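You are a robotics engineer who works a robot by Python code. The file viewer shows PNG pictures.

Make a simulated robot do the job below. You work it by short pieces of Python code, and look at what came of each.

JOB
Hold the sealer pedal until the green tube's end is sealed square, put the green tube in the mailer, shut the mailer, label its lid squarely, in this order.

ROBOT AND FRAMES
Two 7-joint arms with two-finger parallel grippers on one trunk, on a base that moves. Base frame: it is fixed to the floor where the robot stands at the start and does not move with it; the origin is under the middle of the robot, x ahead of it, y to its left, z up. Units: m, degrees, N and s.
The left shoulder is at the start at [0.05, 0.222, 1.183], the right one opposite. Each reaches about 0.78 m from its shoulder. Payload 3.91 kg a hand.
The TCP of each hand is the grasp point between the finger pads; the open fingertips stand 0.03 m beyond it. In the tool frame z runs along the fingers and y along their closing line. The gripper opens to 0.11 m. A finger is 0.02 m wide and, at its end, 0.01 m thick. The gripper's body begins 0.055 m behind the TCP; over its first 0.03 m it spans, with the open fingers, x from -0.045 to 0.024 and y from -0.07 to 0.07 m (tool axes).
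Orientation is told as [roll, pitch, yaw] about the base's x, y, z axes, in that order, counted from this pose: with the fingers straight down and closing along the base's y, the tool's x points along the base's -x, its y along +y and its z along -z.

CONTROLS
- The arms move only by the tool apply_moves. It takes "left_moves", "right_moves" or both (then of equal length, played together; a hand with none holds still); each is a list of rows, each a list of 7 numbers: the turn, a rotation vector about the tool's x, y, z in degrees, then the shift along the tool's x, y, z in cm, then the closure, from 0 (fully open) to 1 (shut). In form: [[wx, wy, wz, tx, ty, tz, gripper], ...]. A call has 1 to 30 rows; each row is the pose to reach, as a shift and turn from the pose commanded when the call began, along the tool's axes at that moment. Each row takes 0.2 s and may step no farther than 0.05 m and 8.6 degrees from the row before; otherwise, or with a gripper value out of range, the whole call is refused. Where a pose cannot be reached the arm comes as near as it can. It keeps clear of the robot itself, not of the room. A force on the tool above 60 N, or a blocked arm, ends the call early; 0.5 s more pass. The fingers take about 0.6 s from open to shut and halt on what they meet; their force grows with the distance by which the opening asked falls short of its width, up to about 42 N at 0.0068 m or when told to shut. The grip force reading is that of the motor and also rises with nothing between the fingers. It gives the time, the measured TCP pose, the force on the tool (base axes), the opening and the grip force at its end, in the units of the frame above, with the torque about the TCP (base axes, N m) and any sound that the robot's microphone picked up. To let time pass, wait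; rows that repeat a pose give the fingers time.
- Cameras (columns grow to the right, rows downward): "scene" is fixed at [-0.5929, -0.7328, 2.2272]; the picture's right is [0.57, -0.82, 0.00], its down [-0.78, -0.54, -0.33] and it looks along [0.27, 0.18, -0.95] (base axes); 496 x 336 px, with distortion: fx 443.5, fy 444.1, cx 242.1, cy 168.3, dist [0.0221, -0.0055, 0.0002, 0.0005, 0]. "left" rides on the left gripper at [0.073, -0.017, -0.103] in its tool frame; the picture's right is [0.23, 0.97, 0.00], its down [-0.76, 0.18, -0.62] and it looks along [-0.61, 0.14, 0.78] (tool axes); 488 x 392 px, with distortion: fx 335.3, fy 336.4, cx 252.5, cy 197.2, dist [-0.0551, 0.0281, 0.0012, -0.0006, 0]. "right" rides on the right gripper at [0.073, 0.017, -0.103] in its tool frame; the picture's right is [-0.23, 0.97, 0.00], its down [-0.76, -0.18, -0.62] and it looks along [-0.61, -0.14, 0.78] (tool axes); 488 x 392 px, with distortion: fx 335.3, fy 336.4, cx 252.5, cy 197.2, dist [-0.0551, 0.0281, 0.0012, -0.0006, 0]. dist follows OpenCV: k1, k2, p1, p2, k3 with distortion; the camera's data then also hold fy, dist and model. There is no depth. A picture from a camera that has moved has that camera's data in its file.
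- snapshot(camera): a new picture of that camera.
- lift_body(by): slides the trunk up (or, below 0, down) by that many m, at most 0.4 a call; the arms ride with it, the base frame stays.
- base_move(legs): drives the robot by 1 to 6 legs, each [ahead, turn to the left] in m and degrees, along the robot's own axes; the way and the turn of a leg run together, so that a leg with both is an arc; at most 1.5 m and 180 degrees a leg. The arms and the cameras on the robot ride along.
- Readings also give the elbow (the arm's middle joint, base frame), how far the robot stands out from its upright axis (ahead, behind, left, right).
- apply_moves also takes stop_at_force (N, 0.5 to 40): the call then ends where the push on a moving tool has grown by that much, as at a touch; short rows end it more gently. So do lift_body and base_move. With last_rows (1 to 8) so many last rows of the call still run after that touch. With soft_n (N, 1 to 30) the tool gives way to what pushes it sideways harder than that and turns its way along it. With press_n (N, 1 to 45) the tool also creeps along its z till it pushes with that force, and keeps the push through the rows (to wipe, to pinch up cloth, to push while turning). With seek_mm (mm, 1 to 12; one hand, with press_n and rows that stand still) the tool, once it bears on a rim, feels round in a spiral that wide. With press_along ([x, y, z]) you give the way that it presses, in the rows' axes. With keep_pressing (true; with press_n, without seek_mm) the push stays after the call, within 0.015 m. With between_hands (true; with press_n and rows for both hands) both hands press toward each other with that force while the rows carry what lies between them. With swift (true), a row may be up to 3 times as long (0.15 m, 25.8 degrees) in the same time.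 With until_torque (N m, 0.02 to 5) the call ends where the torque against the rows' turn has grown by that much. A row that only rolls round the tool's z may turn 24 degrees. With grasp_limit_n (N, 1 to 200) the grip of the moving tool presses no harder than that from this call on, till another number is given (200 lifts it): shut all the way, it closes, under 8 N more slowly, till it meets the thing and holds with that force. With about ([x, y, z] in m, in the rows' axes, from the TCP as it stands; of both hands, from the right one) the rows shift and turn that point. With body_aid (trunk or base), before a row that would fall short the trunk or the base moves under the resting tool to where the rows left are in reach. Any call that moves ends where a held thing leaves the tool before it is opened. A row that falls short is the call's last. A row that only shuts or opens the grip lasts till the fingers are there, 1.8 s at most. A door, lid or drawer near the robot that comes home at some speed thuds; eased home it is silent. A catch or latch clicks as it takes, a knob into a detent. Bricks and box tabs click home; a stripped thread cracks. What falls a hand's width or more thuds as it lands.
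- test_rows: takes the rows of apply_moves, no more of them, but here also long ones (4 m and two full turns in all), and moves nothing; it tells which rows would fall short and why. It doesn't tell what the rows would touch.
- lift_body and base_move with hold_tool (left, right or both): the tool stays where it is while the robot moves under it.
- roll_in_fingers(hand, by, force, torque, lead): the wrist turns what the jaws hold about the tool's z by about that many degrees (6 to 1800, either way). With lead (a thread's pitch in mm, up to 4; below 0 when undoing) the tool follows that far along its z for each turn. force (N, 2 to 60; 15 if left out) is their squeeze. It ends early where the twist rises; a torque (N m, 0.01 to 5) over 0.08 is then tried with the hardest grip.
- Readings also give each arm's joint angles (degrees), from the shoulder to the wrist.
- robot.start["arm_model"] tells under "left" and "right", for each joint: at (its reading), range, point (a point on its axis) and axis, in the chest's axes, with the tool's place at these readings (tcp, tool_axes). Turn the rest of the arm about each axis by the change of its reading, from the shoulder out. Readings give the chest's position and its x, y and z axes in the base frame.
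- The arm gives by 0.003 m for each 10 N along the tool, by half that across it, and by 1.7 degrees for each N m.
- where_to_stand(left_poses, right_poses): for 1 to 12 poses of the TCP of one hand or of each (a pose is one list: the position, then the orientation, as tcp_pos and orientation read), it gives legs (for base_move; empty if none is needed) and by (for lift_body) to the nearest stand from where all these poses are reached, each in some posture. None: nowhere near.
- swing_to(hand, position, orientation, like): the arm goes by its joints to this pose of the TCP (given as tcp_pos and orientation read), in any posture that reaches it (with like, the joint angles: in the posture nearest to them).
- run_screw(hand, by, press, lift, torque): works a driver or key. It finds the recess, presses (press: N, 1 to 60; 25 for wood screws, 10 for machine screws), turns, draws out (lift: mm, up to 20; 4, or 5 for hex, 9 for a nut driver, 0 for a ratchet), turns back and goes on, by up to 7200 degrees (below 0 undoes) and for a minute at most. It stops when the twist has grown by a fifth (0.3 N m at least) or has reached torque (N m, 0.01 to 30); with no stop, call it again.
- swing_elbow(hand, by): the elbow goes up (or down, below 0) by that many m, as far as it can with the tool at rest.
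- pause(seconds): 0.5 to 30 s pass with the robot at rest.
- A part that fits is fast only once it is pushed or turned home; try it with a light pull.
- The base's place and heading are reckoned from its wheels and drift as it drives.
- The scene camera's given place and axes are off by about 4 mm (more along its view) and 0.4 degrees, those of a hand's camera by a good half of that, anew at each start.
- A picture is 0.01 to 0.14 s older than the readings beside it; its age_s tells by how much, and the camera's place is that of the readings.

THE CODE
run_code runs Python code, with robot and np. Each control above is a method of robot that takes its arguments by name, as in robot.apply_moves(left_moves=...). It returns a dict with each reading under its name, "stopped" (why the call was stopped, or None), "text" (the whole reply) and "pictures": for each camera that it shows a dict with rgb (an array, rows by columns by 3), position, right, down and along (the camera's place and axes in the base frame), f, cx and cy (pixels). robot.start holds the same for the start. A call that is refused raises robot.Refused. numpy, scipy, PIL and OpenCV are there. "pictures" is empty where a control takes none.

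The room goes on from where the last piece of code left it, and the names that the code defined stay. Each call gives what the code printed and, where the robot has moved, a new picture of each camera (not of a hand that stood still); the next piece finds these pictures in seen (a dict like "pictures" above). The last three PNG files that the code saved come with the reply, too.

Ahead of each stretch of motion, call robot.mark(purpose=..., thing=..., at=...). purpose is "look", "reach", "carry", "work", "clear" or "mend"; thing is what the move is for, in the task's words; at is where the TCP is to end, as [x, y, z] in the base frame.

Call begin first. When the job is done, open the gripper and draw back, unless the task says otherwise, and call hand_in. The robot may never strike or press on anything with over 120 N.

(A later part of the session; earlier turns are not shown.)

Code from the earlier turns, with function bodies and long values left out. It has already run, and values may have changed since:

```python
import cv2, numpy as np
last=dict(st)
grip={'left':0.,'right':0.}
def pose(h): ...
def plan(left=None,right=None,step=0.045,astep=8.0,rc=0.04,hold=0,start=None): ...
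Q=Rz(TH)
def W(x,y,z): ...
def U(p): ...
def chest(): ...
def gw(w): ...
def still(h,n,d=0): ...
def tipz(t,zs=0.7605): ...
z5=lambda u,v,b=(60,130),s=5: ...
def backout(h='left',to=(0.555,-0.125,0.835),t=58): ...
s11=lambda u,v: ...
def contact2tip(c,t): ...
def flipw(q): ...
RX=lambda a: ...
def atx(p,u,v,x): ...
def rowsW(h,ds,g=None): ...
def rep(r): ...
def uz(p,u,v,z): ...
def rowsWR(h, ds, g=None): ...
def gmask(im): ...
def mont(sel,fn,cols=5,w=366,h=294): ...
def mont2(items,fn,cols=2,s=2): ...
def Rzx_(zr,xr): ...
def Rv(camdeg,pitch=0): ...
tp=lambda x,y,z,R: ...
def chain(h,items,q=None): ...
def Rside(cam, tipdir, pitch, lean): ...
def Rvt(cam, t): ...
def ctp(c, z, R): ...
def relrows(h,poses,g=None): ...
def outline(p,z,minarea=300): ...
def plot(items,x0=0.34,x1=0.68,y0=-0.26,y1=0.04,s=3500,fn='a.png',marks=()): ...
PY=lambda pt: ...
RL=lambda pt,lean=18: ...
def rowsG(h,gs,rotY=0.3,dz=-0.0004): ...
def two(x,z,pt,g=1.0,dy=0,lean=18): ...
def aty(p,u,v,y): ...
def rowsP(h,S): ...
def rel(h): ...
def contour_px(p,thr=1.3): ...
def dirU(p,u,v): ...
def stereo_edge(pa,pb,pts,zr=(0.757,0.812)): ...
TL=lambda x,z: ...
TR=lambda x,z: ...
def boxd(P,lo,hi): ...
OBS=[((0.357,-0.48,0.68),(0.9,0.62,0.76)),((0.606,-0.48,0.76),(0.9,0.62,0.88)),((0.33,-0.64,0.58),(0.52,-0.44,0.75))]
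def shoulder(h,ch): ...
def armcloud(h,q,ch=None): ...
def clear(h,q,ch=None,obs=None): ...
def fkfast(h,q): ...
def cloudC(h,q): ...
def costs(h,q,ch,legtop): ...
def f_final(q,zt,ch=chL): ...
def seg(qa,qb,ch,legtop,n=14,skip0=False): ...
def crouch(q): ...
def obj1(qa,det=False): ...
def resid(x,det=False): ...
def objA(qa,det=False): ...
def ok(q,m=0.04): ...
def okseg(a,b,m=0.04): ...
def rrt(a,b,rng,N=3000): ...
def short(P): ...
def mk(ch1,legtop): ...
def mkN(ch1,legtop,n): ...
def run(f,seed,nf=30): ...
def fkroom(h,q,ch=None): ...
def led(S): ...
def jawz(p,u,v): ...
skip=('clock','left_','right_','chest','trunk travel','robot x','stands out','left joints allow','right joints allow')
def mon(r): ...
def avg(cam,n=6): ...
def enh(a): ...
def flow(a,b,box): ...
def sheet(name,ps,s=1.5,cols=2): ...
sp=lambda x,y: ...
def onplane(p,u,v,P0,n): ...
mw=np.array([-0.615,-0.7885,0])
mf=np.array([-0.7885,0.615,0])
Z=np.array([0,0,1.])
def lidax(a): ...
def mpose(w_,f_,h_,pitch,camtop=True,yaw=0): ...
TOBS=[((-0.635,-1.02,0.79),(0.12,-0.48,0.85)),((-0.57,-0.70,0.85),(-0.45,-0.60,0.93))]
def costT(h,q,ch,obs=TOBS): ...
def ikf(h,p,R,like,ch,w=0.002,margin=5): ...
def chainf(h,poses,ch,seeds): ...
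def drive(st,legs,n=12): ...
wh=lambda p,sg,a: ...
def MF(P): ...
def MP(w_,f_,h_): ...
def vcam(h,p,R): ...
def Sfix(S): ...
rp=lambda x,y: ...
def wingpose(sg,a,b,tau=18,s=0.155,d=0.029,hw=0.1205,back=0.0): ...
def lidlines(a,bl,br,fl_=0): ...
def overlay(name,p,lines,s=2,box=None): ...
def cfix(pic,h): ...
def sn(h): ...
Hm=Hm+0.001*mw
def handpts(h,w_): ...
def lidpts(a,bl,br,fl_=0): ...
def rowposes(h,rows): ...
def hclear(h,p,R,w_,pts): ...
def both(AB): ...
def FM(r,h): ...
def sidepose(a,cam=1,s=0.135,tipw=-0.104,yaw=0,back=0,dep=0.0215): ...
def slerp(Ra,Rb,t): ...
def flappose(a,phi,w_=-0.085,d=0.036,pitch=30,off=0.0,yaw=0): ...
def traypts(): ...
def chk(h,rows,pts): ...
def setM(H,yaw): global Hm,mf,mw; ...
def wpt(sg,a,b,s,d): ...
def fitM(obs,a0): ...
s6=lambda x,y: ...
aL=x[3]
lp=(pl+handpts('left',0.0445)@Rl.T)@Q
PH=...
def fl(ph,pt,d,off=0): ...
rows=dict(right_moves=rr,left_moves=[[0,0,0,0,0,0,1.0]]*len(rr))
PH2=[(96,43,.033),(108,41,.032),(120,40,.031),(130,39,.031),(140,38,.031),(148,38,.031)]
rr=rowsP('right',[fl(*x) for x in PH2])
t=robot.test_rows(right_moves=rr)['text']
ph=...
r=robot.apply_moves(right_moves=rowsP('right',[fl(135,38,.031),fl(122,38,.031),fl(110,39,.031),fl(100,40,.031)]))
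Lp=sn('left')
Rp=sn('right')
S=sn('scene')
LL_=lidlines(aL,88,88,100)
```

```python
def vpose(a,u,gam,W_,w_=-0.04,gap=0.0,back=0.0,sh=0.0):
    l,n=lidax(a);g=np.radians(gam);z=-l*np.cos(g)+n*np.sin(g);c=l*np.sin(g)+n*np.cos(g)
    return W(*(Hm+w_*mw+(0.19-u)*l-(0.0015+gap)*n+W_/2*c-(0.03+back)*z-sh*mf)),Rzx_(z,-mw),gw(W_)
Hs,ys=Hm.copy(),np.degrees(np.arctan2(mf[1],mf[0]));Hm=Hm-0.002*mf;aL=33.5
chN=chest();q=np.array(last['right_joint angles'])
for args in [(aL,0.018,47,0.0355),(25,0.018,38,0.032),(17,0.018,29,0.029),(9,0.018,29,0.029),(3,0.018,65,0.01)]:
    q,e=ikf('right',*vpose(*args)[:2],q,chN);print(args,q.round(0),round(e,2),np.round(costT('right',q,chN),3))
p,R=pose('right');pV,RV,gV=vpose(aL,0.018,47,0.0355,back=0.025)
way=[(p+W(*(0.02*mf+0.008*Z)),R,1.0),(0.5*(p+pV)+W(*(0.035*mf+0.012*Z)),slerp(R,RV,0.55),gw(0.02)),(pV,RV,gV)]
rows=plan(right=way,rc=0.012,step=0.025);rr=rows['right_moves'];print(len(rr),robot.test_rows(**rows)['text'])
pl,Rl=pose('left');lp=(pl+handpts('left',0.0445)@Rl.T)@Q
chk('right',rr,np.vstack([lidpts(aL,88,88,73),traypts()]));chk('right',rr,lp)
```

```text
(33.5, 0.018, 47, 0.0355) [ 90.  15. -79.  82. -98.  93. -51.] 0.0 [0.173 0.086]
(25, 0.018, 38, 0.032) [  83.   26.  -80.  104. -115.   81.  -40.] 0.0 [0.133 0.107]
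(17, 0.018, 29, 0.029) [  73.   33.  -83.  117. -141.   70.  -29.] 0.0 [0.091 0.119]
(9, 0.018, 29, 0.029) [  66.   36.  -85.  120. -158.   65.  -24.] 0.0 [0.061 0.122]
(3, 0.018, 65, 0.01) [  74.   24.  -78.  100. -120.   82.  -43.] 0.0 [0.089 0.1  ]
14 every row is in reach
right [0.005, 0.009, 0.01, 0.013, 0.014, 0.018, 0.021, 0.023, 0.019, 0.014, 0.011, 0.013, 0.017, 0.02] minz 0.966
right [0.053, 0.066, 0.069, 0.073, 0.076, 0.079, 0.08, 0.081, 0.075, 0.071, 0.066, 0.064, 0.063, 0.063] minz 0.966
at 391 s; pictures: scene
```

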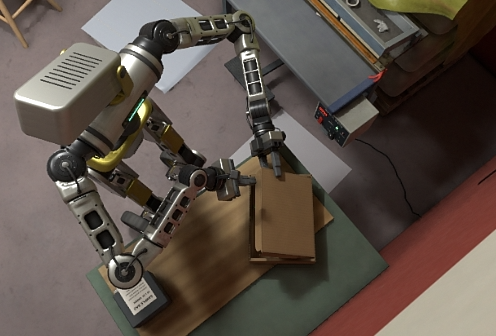

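```python
robot.mark(purpose='reach',thing='mailer lid, front edge',at=[float(v) for v in vpose(aL,0.018,47,0.0355)[0]])
r=robot.apply_moves(right_moves=rr);grip['right']=gV;rep(r);print(FM(r,'left'),FM(r,'right'),r['right_joint angles'])
Lp=sn('left');Rp=sn('right');S=sn('scene');LL_=lidlines(aL,88,88,73);overlay('r.png',Rp,LL_);overlay('s.png',S,LL_,6,(200,120,360,300));overlay('l.png',Lp,LL_)
```

```text
left tip [-0.0181 -0.6111  0.9579] F [ 0.2 -0.6  0.8] T [-0.05  0.14  0.01] w 0.0448
right tip [-0.0874 -0.6403  1.0236] F [ 0.5 -0.2  1. ] T [-0.01 -0.03  0.  ] w 0.0347
t 394.3 None
[ 0.3 -0.5  0.8] [-0.2 -0.5  1. ] [100.2, 15.5, -88.0, 80.8, -86.8, 89.0, -50.9]
at 394 s; pictures: scene, right, left, r.png, s.png, l.png
```

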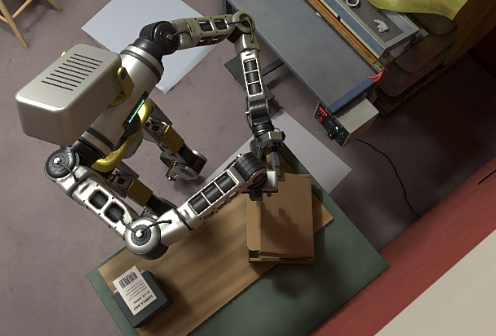

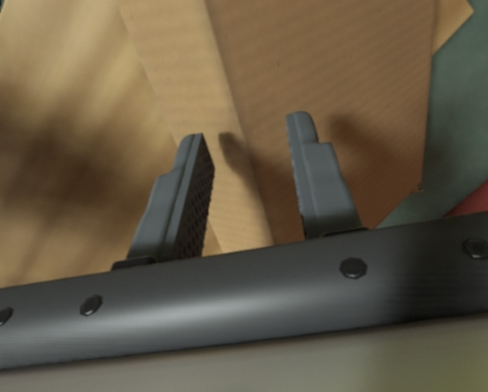

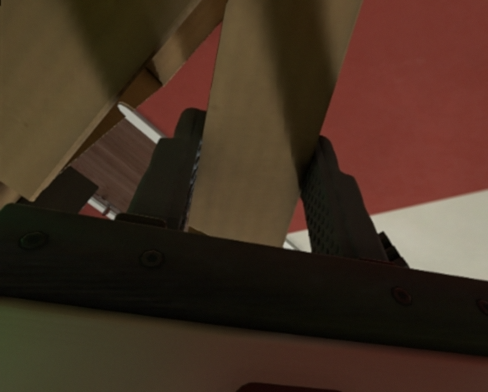

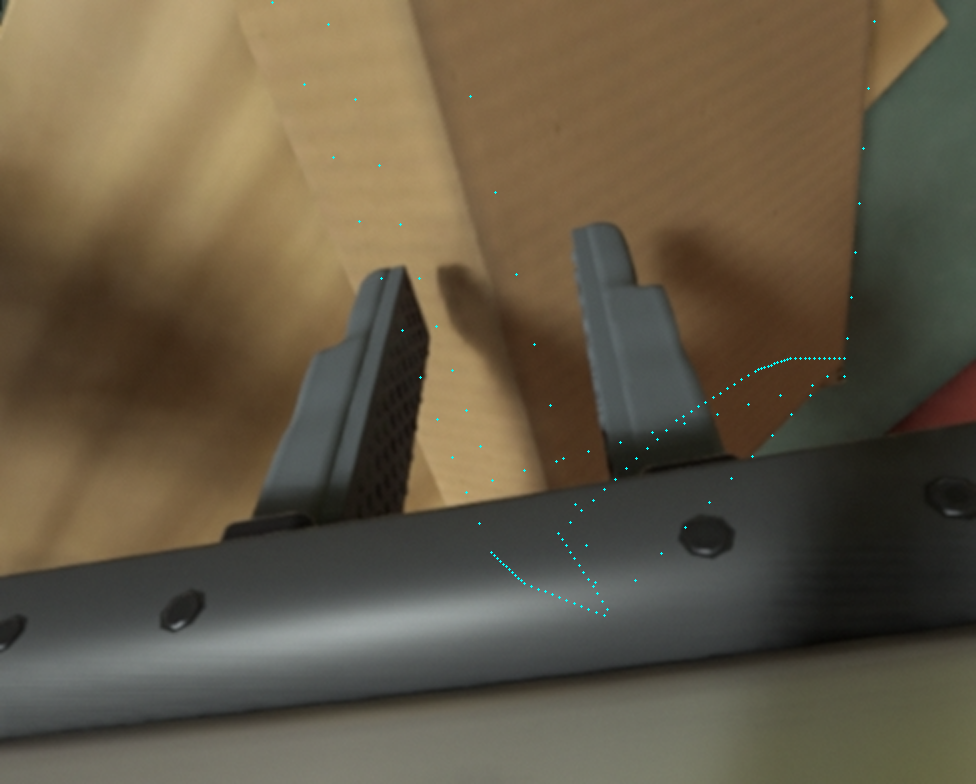

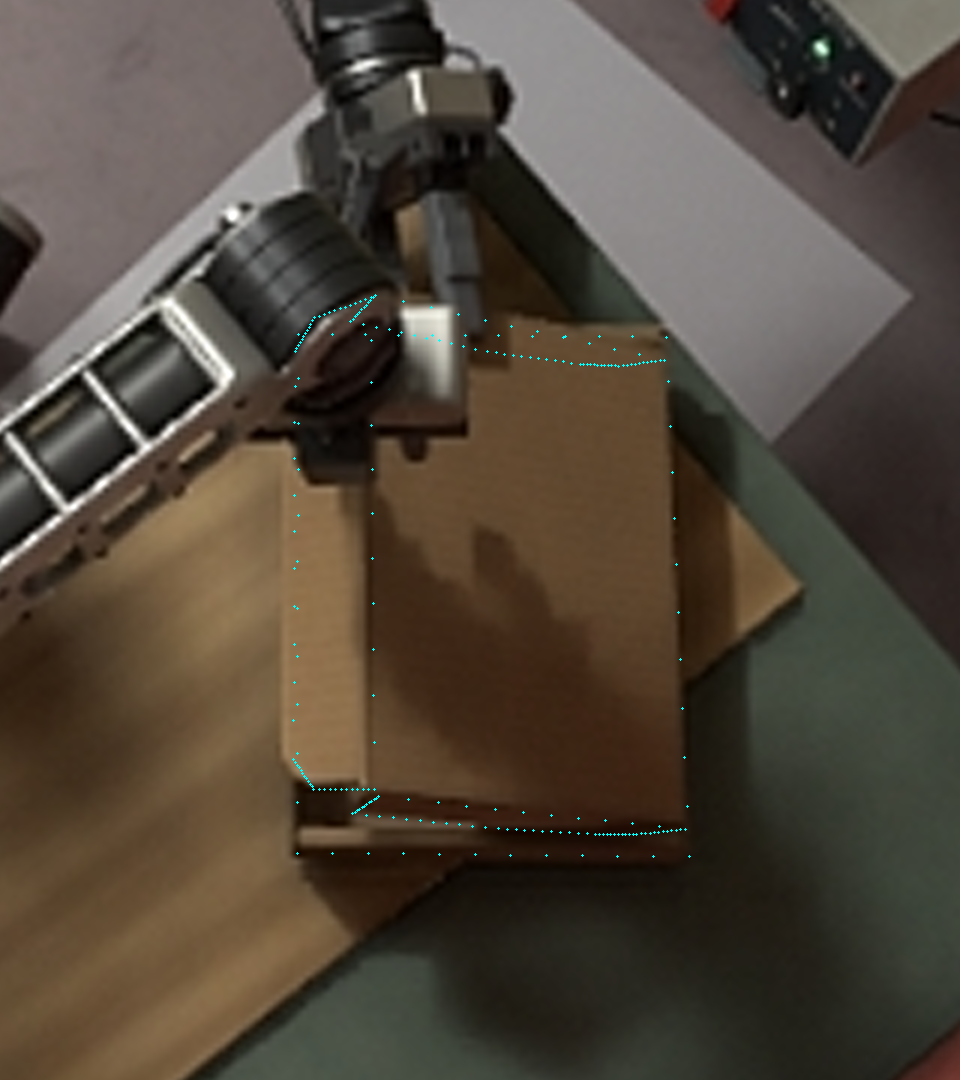

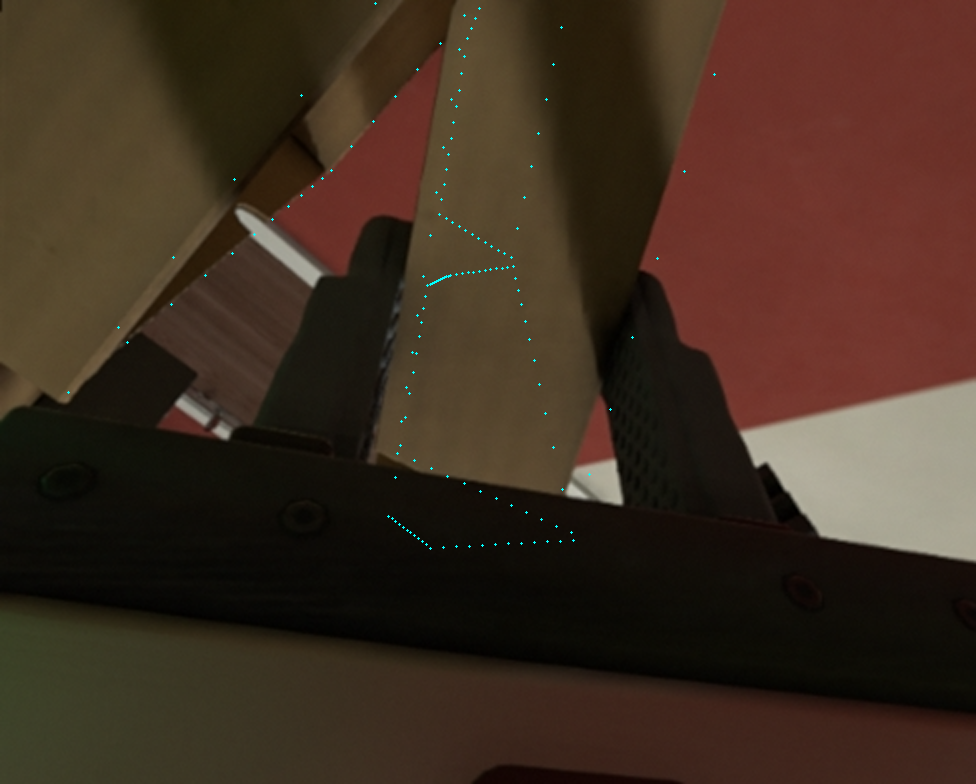

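```python
Hm=Hs-0.0003*mf;aL=32.3
overlay('r.png',Rp,lidlines(aL,88,88,70))
def bpose(w_=-0.10,f_=-0.013,h_=-0.028,pitch=30,yaw=5):
    pt=np.radians(pitch);d=mw*np.cos(np.radians(yaw))+mf*np.sin(np.radians(yaw));z=d*np.cos(pt)-Z*np.sin(pt);R=Rzx_(z,-mf)
    return W(*(MP(w_,f_,h_)-0.03*z)),R
chN=chest();q=np.array(last['left_joint angles']);pl,Rl=pose('left');pB,RB=bpose()
way=[(pl-0.004*Rl[:,2],Rl,gw(0.058)),(pl-0.05*Rl[:,2],Rl,gw(0.056)),(W(*MP(-0.19,0.06,0.04)),slerp(Rl,RB,0.6),gw(0.02)),(bpose(-0.15,-0.024,-0.003)[0],RB,1.0),(bpose(-0.105,-0.019,-0.026)[0],RB,1.0)]
for p_,R_,g in way: q,e=ikf('left',p_,R_,q,chN);print(q.round(0),round(e,2),np.round(costT('left',q,chN,TOBS+OBS),3))
rows=plan(left=way,rc=0.016,step=0.025);rl=[[0,0,0,0,0,-0.03,gw(0.056)],[0,0,0,0,0,-0.15,gw(0.058)]]+rows['left_moves'];print(len(rl),robot.test_rows(left_moves=rl)['text'])
chk('left',rl,np.vstack([lidpts(aL,88,88,70),traypts()]))
```

```text
[  42.   55.  -66.  111. -132.    0.  133.] 0.0 [0.078 0.157]
[  42.   65.  -68.  117. -132.   -5.  135.] 0.0 [0.088 0.174]
[  95.   56. -125.   93. -159.  -27.  162.] 0.0 [0.089 0.161]
[  96.   35. -139.   59. -159.  -47.  162.] 0.0 [0.106 0.127]
[  91.   28. -137.   53. -157.  -45.  162.] 0.0 [0.069 0.113]
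15 every row is in reach
left [0.004, 0.005, 0.007, 0.009, 0.029, 0.031, 0.033, 0.034, 0.032, 0.026, 0.021, 0.014, 0.012, 0.01, 0.01] minz 0.859
at 394 s; pictures: scene, r.png
```

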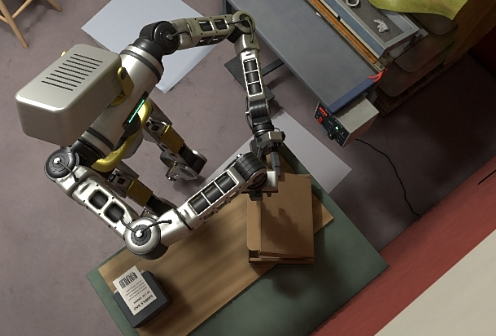

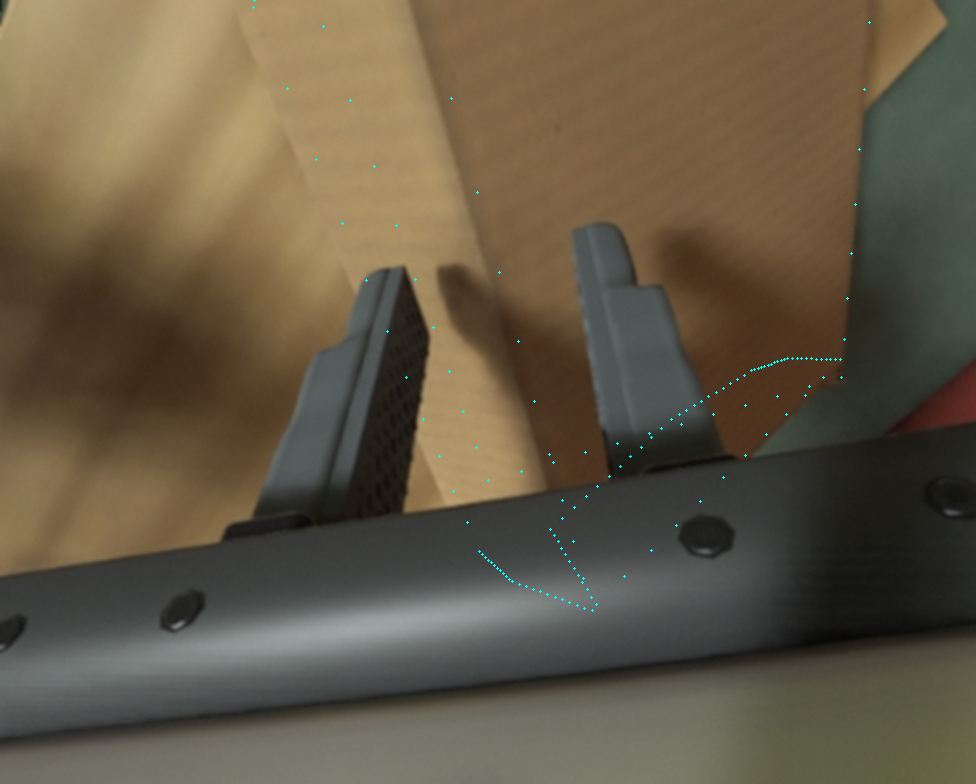

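```python
Hm=Hm+0.001*mf
def bpose(w_=-0.10,f_=-0.013,h_=-0.026,pitch=24,yaw=4,roll=22):
    pt=np.radians(pitch);d=mw*np.cos(np.radians(yaw))+mf*np.sin(np.radians(yaw));z=d*np.cos(pt)-Z*np.sin(pt);R=Rzx_(z,-lidax(roll)[0])
    return W(*(MP(w_,f_,h_)-0.03*z)),R
q=np.array(last['left_joint angles']);pB,RB=bpose()
way=[(pl-0.004*Rl[:,2],Rl,gw(0.058)),(pl-0.05*Rl[:,2],Rl,gw(0.056)),(W(*MP(-0.19,0.06,0.04)),slerp(Rl,RB,0.6),gw(0.02)),(bpose(-0.155,-0.03,0.0)[0],RB,1.0),(bpose(-0.103,-0.023,-0.024)[0],RB,1.0)]
for p_,R_,g in way: q,e=ikf('left',p_,R_,q,chN);print(q.round(0),round(e,2),np.round(costT('left',q,chN,TOBS+OBS),3))
S_=[vpose(aL,0.018,47,0.039,back=b) for b in (0.015,0.007,0.002,0.0003)]
r=robot.apply_moves(right_moves=rowsP('right',S_));grip['right']=gw(0.039);rep(r);print(FM(r,'left'),FM(r,'right'))
rows=plan(left=way,rc=0.016,step=0.025);rl=[[0,0,0,0,0,-0.03,gw(0.056)],[0,0,0,0,0,-0.15,gw(0.058)]]+rows['left_moves'];print(len(rl),robot.test_rows(left_moves=rl)['text'])
chk('left',rl,np.vstack([lidpts(aL,88,88,70),traypts()]))
Rp=sn('right');overlay('r.png',Rp,lidlines(aL,88,88,70))
```

```text
[  42.   55.  -66.  111. -132.    0.  133.] 0.0 [0.078 0.157]
[  42.   65.  -68.  117. -132.   -5.  135.] 0.0 [0.088 0.174]
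[  92.   57. -122.   94. -153.  -26.  167.] 0.0 [0.083 0.163]
[  95.   36. -142.   60. -144.  -49.  167.] 1.24 [0.098 0.129]
[  90.   27. -142.   54. -139.  -47.  167.] 0.94 [0.058 0.113]
left tip [-0.0181 -0.611   0.9576] F [ 0.2  0.7 -1. ] T [-0.06  0.12 -0.03] w 0.0448
right tip [-0.0889 -0.6354  0.9944] F [-0.5 -1.3  1.6] T [0.02 0.04 0.  ] w 0.0388
t 395.4 None
[-0.7  0.3 -1. ] [ 1.4 -0.4  1.6]
15 every row is in reach
left [0.005, 0.006, 0.007, 0.009, 0.029, 0.032, 0.034, 0.035, 0.032, 0.028, 0.024, 0.022, 0.013, 0.012, 0.01] minz 0.847
at 395 s; pictures: scene, right, r.png
```

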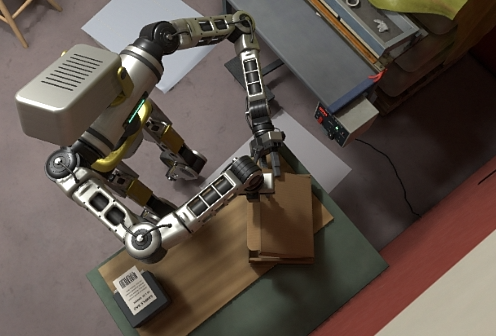

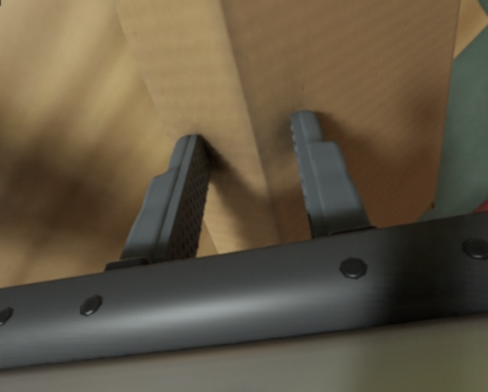

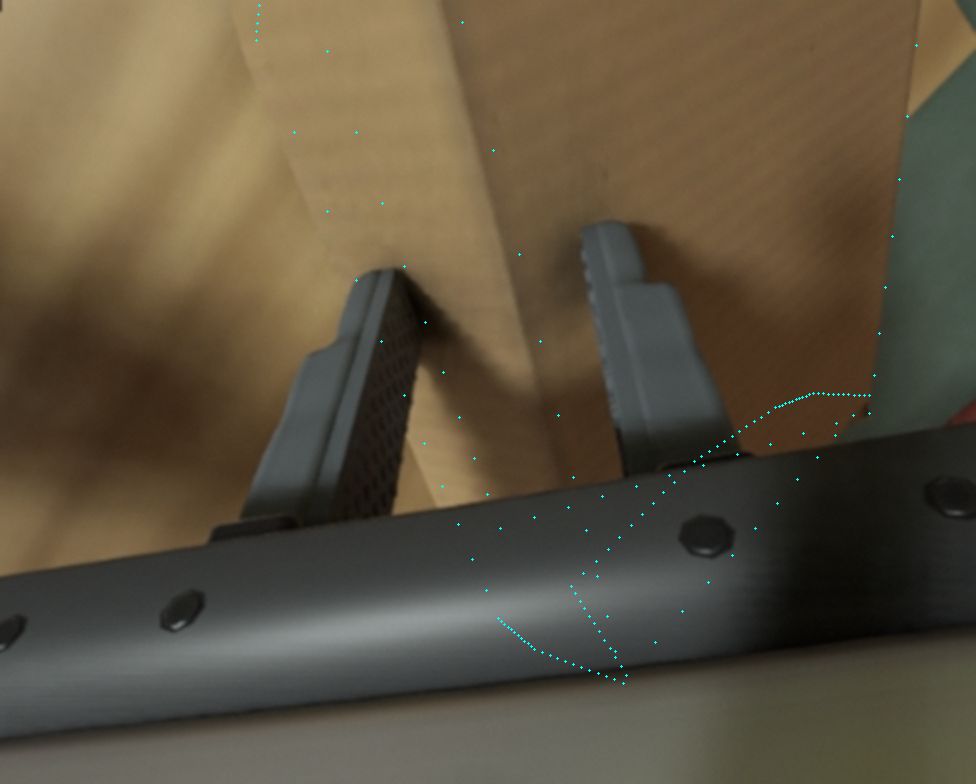

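```python
BP=dict(pitch=33,yaw=4,roll=-6)
q=np.array(last['left_joint angles']);pl,Rl=pose('left');pB,RB=bpose(**BP)
way=[(pl-0.004*Rl[:,2],Rl,gw(0.058)),(pl-0.05*Rl[:,2],Rl,gw(0.056)),(W(*MP(-0.19,0.06,0.045)),slerp(Rl,RB,0.65),gw(0.02)),(bpose(-0.152,-0.028,0.003,**BP)[0],RB,1.0),(bpose(-0.10,-0.021,-0.026,**BP)[0],RB,1.0)]
for p_,R_,g in way: q,e=ikf('left',p_,R_,q,chN);print(q.round(0),round(e,2),np.round(costT('left',q,chN,TOBS+OBS),3))
rows=plan(left=way,rc=0.016,step=0.025);rl=[[0,0,0,0,0,-0.03,gw(0.056)],[0,0,0,0,0,-0.15,gw(0.058)]]+rows['left_moves'];t=robot.test_rows(left_moves=rl)['text'];print(len(rl),t)
chk('left',rl,np.vstack([lidpts(aL,88,88,70),traypts()]));assert 'short' not in t
robot.mark(purpose='reach',thing='mailer back wall',at=[float(v) for v in pB])
r=robot.apply_moves(left_moves=rl);grip['left']=1.0;rep(r);print(FM(r,'left'),FM(r,'right'),r['left_joint angles'])
Lp=sn('left');Rp=sn('right');S=sn('scene');LL_=lidlines(aL,88,88,70);overlay('r.png',Rp,LL_);overlay('s.png',S,LL_,6,(200,120,360,300));overlay('l.png',Lp,LL_)
```

```text
[  43.   55.  -67.  111. -132.   -0.  133.] 0.0 [0.078 0.157]
[  43.   65.  -69.  117. -132.   -5.  135.] 0.0 [0.088 0.174]
[ 101.   54. -132.   94. -159.  -26.  160.] 0.0 [0.099 0.158]
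[  99.   34. -142.   61. -159.  -45.  159.] 0.25 [0.115 0.125]
[  93.   26. -140.   54. -157.  -43.  160.] 0.0 [0.072 0.11 ]
16 every row is in reach
left [0.005, 0.006, 0.007, 0.008, 0.03, 0.031, 0.032, 0.033, 0.035, 0.033, 0.027, 0.022, 0.017, 0.014, 0.012, 0.011] minz 0.864
left tip [ 0.0933 -0.7019  0.8772] F [ 0.6  0.4 -0.3] T [-0.03  0.   -0.01] w 0.0002
right tip [-0.0887 -0.6351  0.9942] F [0.2 0.4 1.6] T [0.02 0.04 0.  ] w 0.0388
t 399.3 None
[-0.7 -0.2 -0.3] [-0.4  0.1  1.6] [93.0, 25.3, -140.7, 52.9, -155.7, -43.4, 159.4]
at 399 s; pictures: scene, left, r.png, s.png, l.png
```

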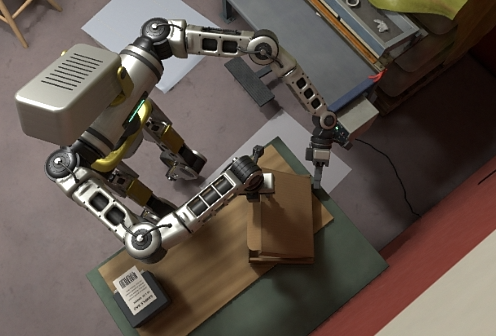

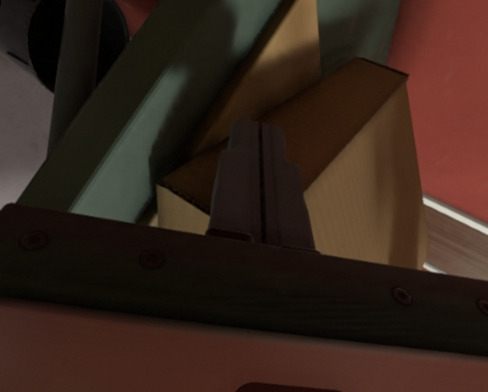

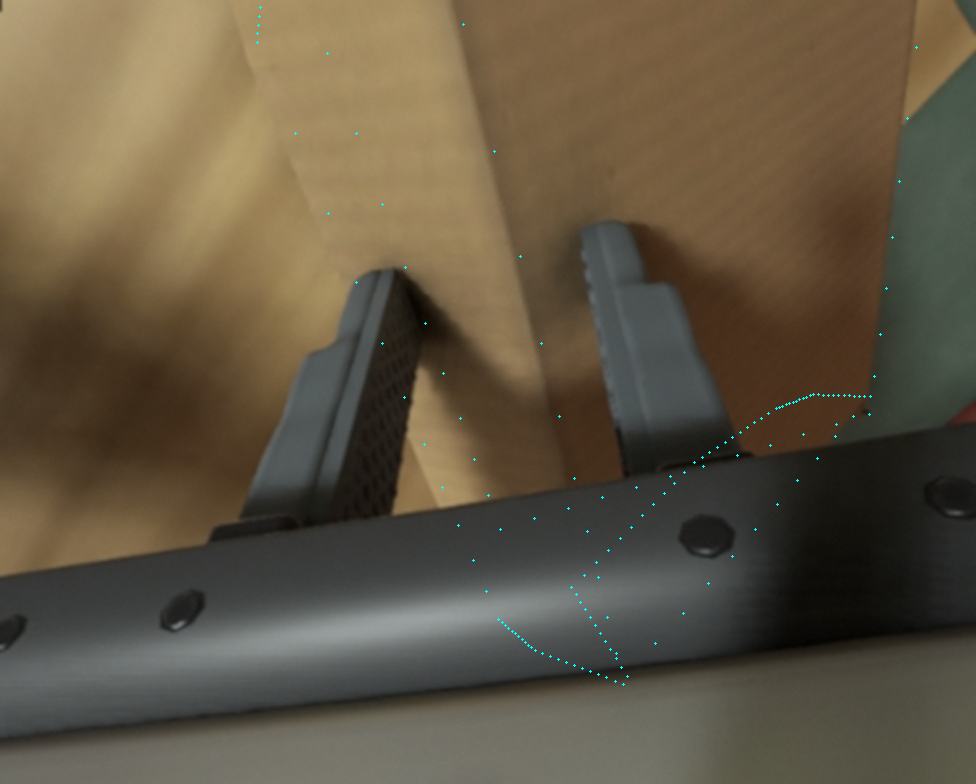

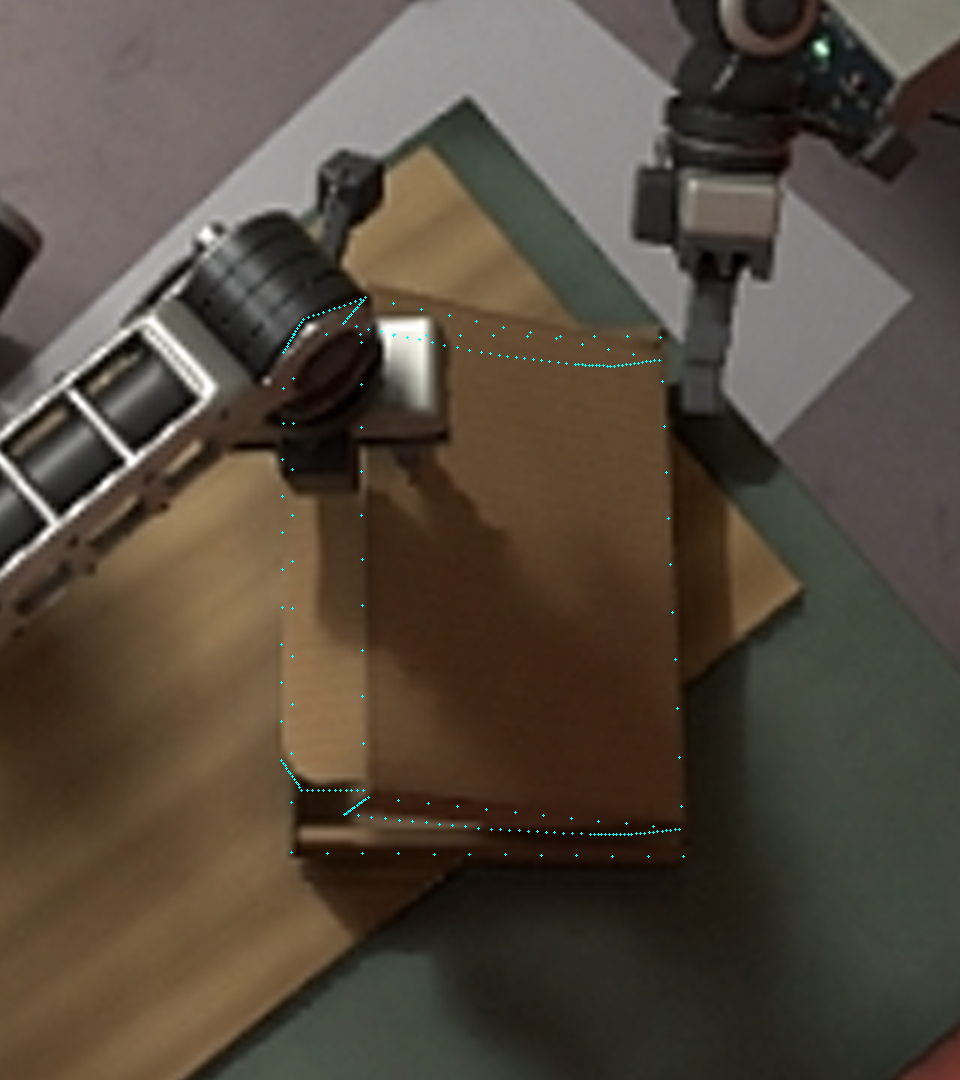

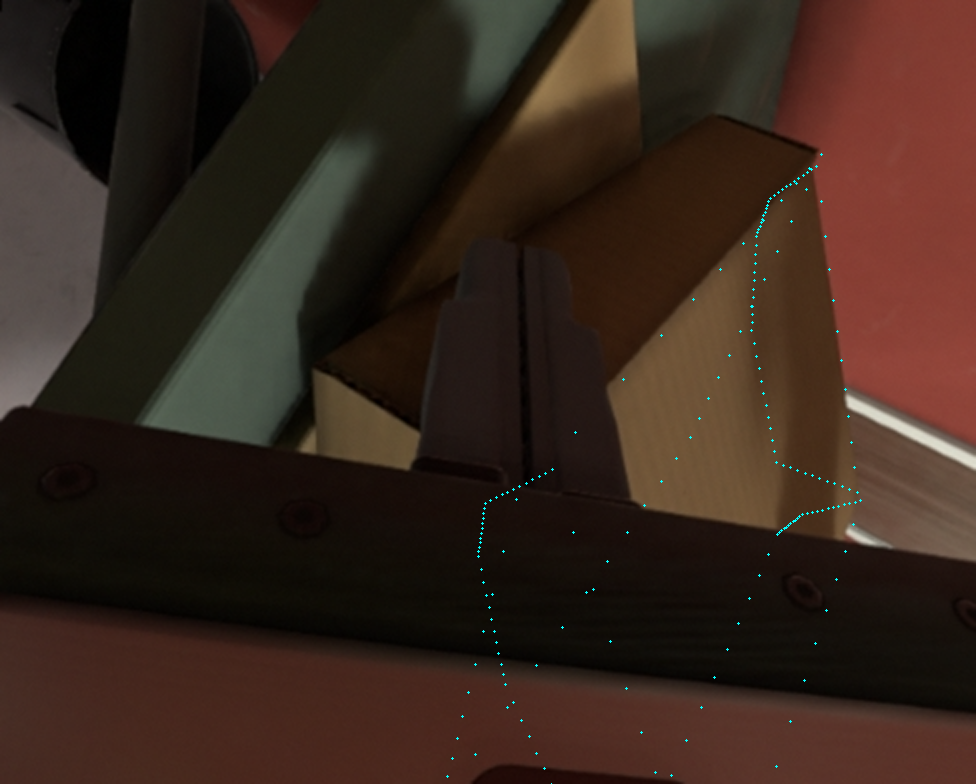

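```python
V=[(32,47,.039,0),(31,46.5,.039,0),(29.5,45,.038,0),(27.5,42,.0365,0),(25.5,39,.035,.0005),(23.5,36,.033,.001),(21.5,33,.0315,.002),(19.5,30.5,.030,.003),(18,29,.029,.0035)]
rr=rowsP('right',[vpose(a,0.018,g,W_,sh=sh) for a,g,W_,sh in V])
rl=rowsW('left',[tuple(mf*k) for k in [0.004,0.008]+[0.0105]*7],1.0)
t=robot.test_rows(left_moves=rl,right_moves=rr)['text'];print(t);assert 'short' not in t
robot.mark(purpose='work',thing='mailer lid and front flap',at=[float(v) for v in vpose(9,0.018,29,0.029)[0]])
r=robot.apply_moves(left_moves=rl,right_moves=rr);grip['right']=gw(0.029);rep(r);print(FM(r,'left'),FM(r,'right'),r['right_joint angles'])
Lp=sn('left');Rp=sn('right');S=sn('scene');LL_=lidlines(18,88,88,103);overlay('r.png',Rp,LL_);overlay('s.png',S,LL_,6,(200,120,360,300))
```

```text
every row is in reach
left tip [ 0.0864 -0.6969  0.8771] F [ 2.3 -1.  -0.8] T [-0.02 -0.03  0.08] w 0.0002
right tip [-0.0953 -0.6316  0.9499] F [-2.8  0.7  2.9] T [0.   0.06 0.01] w 0.0276
t 401.6 None
[-0.6 -2.5 -0.8] [1.2 2.6 2.9] [87.3, 33.2, -96.1, 116.9, -135.3, 63.5, -21.6]
at 402 s; pictures: scene, right, left, r.png, s.png
```

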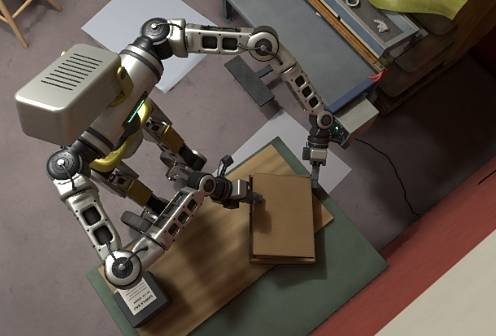

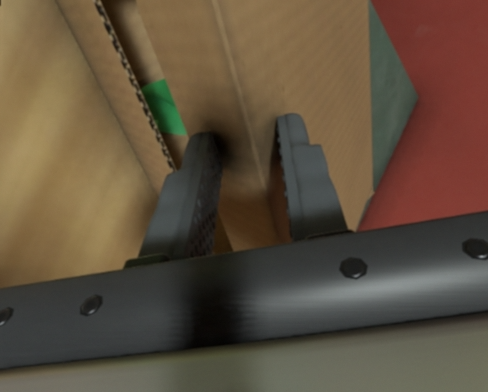

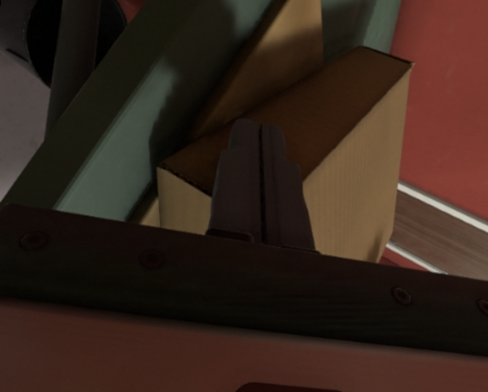

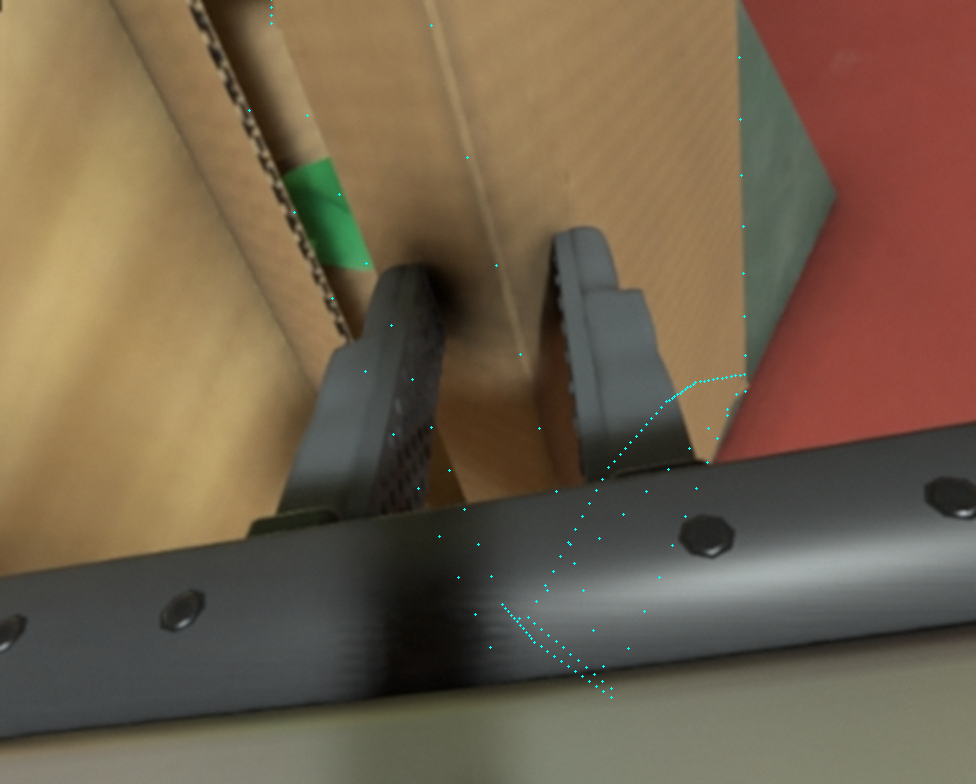

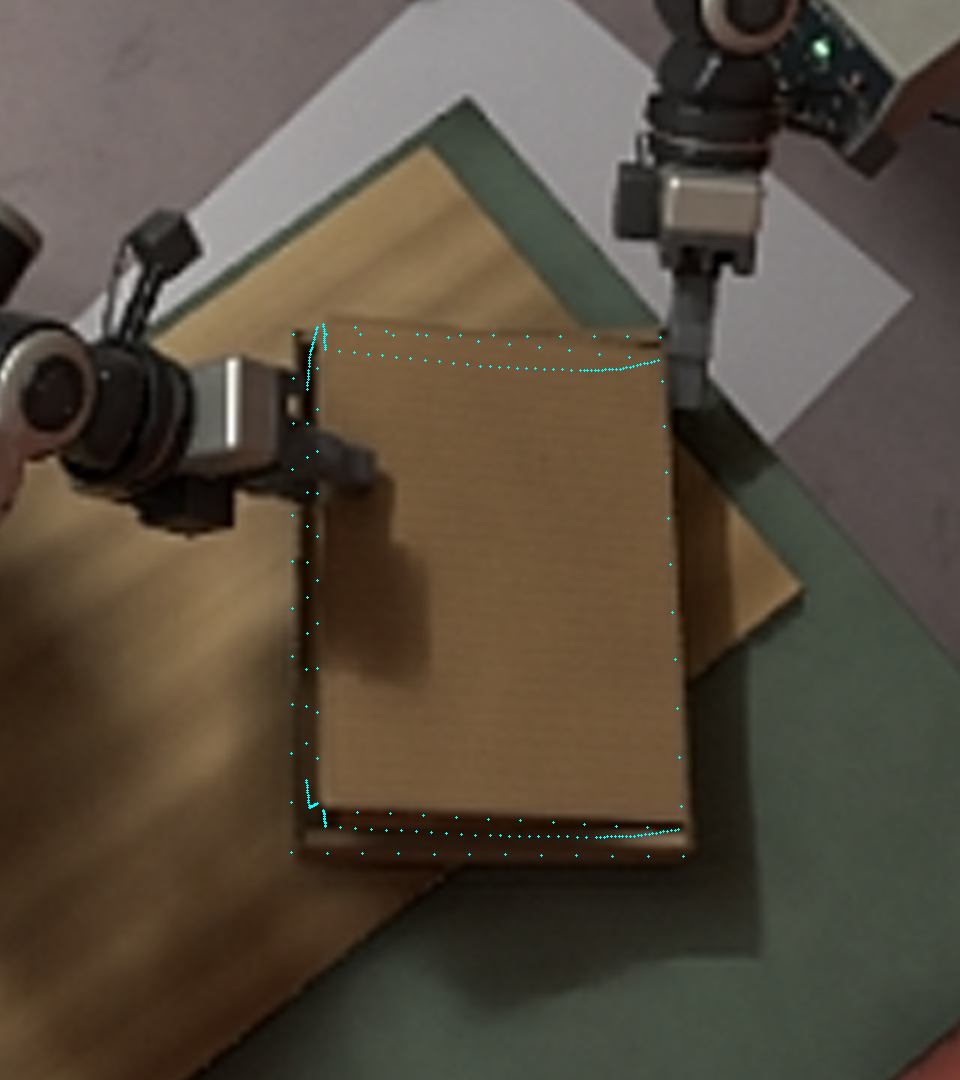

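```python
rr=rowsP('right',[vpose(a,0.018,29,0.029,sh=sh) for a,sh in[(17,.0045),(15.5,.005),(14,.005),(12.5,.005),(11.3,.005)]])
r=robot.apply_moves(right_moves=rr);rep(r);print(FM(r,'left'),FM(r,'right'),[l for l in r['text'].split('\n') if not l.startswith(skip)])
Rp=sn('right');S=sn('scene');LL_=lidlines(11.5,88,88,103);overlay('r.png',Rp,LL_);overlay('s.png',S,LL_,6,(200,120,360,300))
```

```text
left tip [ 0.0888 -0.6967  0.8781] F [ 3.8 -2.8  1.2] T [-0.02 -0.01  0.08] w 0.0002
right tip [-0.0945 -0.6314  0.9275] F [-4.4  1.4  1.7] T [-0.04  0.09 -0.02] w 0.0291
t 403.2 None
[-0.2 -4.7  1.2] [1.6 4.4 1.7] ['stops so far: 1']
at 403 s; pictures: scene, right, r.png, s.png
```

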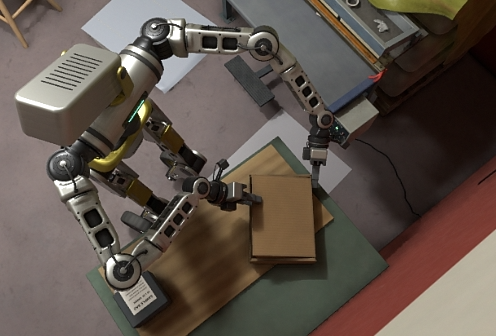

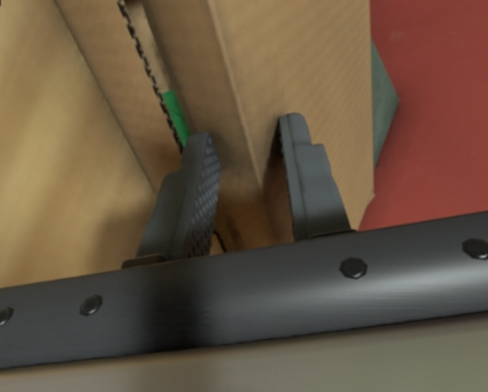

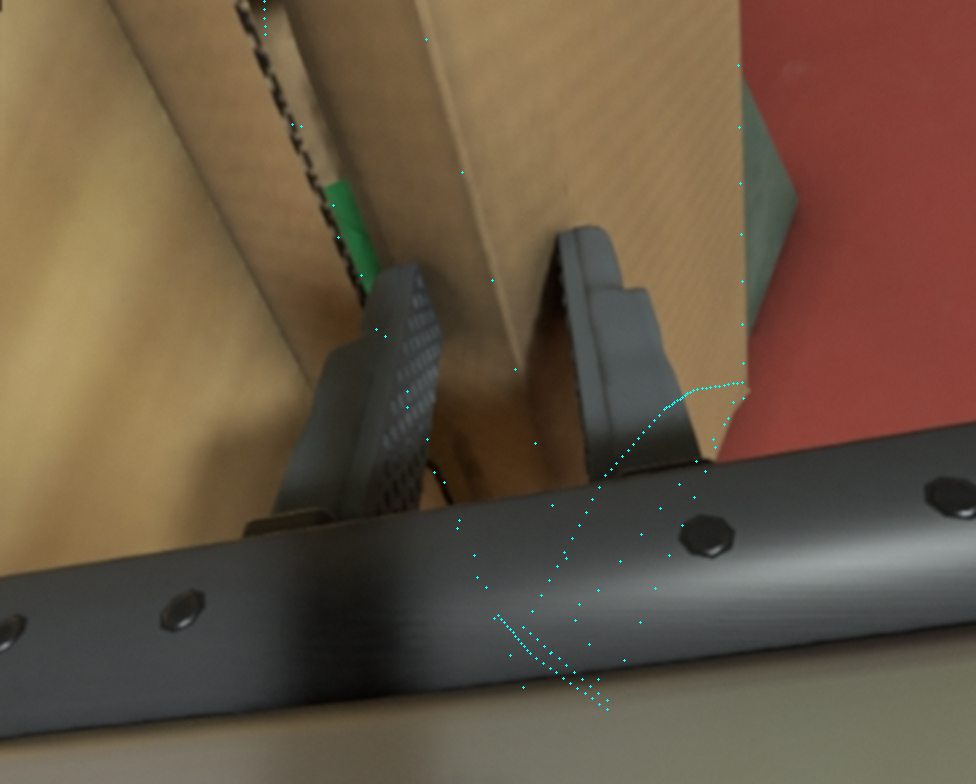

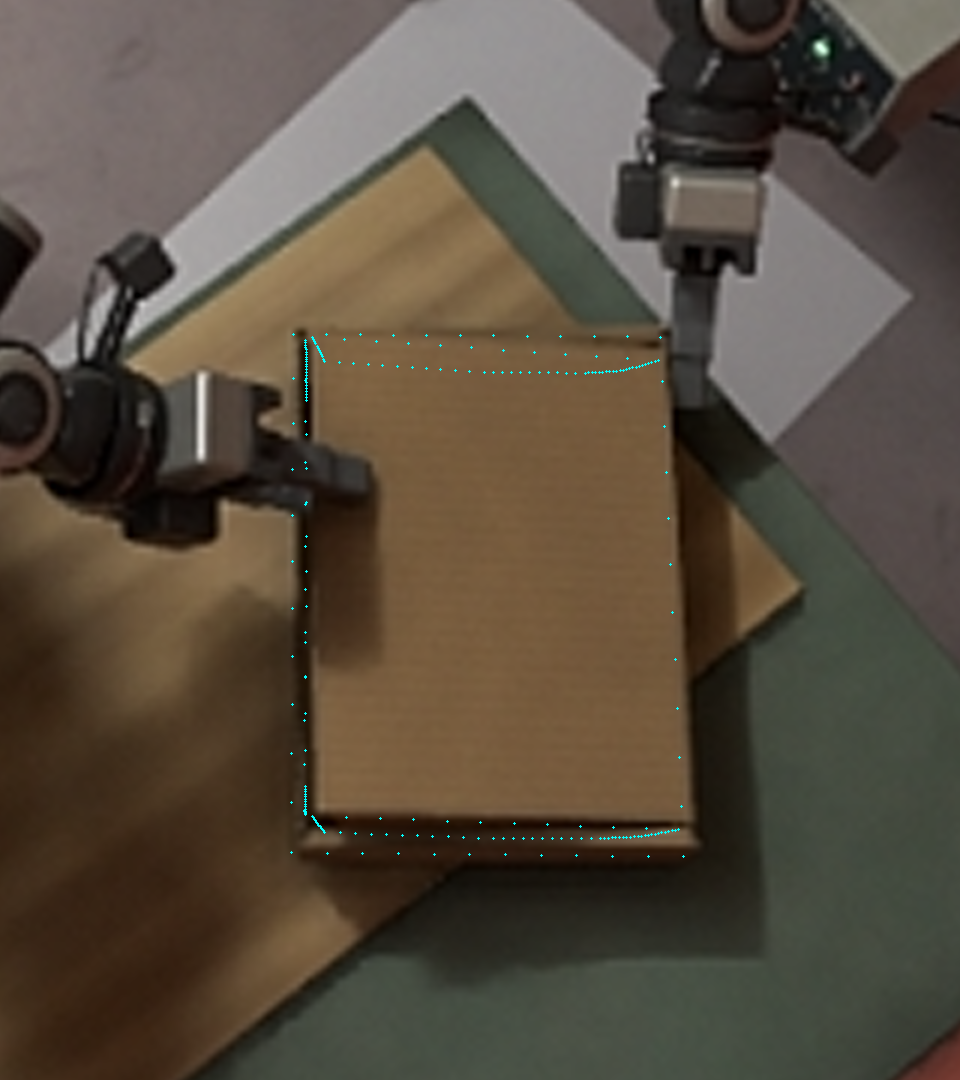

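```python
def to2d(pic,u,v):
    o=U(pic['position'])-Hm;d=dirU(pic,u,v);return np.array([o@mf,o[2]]),np.array([d@mf,d[2]])
def hit_h(pic,u,v,h_): o,d=to2d(pic,u,v);return (o+d*(h_-o[1])/d[1])
def hit_r(pic,u,v,c,r_):
    o,d=to2d(pic,u,v);d=d/np.linalg.norm(d);b=(o-c)@d;disc=b*b-((o-c)@(o-c)-r_*r_);return o+d*(-b-np.sqrt(max(disc,0))),o+d*(-b+np.sqrt(max(disc,0)))
wall=hit_h(Rp,299/2,135/2,0.001);print('wall top mid',wall)
hin=np.array([wall[0]-0.1915,0.0]);cr=hit_r(Rp,452/2,135/2,hin,0.1912);print('crease',cr)
c=cr[0] if cr[0][1]>0 else cr[1];print('a',np.degrees(np.arctan2(c[1]-0.0015,c[0]-hin[0])),'tip',hit_r(Rp,327/2,135/2,c,0.0485))
```

```text
wall top mid [0.192 0.001]
crease (array([0.1876, 0.0395]), array([-0.0162, -0.1905]))
a 11.486145274491225 tip (array([0.2273, 0.0674]), array([ 0.1802, -0.0084]))
at 403 s; pictures: none, as the robot has not moved
```

```python
V=[(11.2,35,.030,.004),(10.8,42,.030,.003),(9.8,49,.029,.002),(8.6,56,.028,.002),(7.4,63,.027,.002),(6.2,70,.026,.002),(5.2,77,.025,.002),(4.4,84,.023,.002),(3.6,89,.016,.002),(2.8,90,.008,.002)]
rr=rowsP('right',[vpose(a,0.018,g,W_,sh=sh) for a,g,W_,sh in V]);t=robot.test_rows(right_moves=rr)['text'];print(t);assert 'short' not in t
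r=robot.apply_moves(right_moves=rr);grip['right']=gw(0.008);rep(r);print(FM(r,'left'),FM(r,'right'),[l for l in r['text'].split('\n') if not l.startswith(skip)],r['right_joint angles'])
p,R=pose('right');dn=[float(v) for v in R.T@np.array([0,0,-1.])]
r=robot.apply_moves(right_moves=[[0,0,0,0,0,0,gw(0.008)]]*6,press_n=12,press_along=dn);rep(r);print(FM(r,'left'),FM(r,'right'),[l for l in r['text'].split('\n') if not l.startswith(skip)],MF(U(pose('right')[0]+0.03*pose('right')[1][:,2])))
Rp=sn('right');Lp=sn('left');S=sn('scene');LL_=lidlines(0.5,90,90,90);overlay('r.png',Rp,LL_);overlay('s.png',S,LL_,6,(200,120,360,300))
```

```text
every row is in reach
left tip [ 0.0871 -0.6961  0.8783] F [ 2.3 -1.4 -0.5] T [-0.01 -0.06  0.06] w 0.0002
right tip [-0.0963 -0.6288  0.9146] F [-1.8  2.7  3.7] T [ 0.04  0.04 -0.03] w 0.0109
t 405.7 None
[-0.4 -2.7 -0.5] [-1.   3.1  3.7] ['stops so far: 1'] [89.8, 10.0, -94.9, 71.7, -86.8, 87.9, -55.5]
left tip [ 0.0852 -0.6962  0.8781] F [ 0.5 -0.2  0. ] T [-0.01 -0.03  0.02] w 0.0002
right tip [-0.0965 -0.6304  0.9008] F [-0.9  1.1  3.9] T [ 0.01 -0.03  0.  ] w 0.0096
t 407.2 None
[-0.2 -0.5  0. ] [-0.3  1.4  3.9] ['stops so far: 1'] [-0.0397  0.1734 -0.0032]
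at 407 s; pictures: scene, right, r.png, s.png
```

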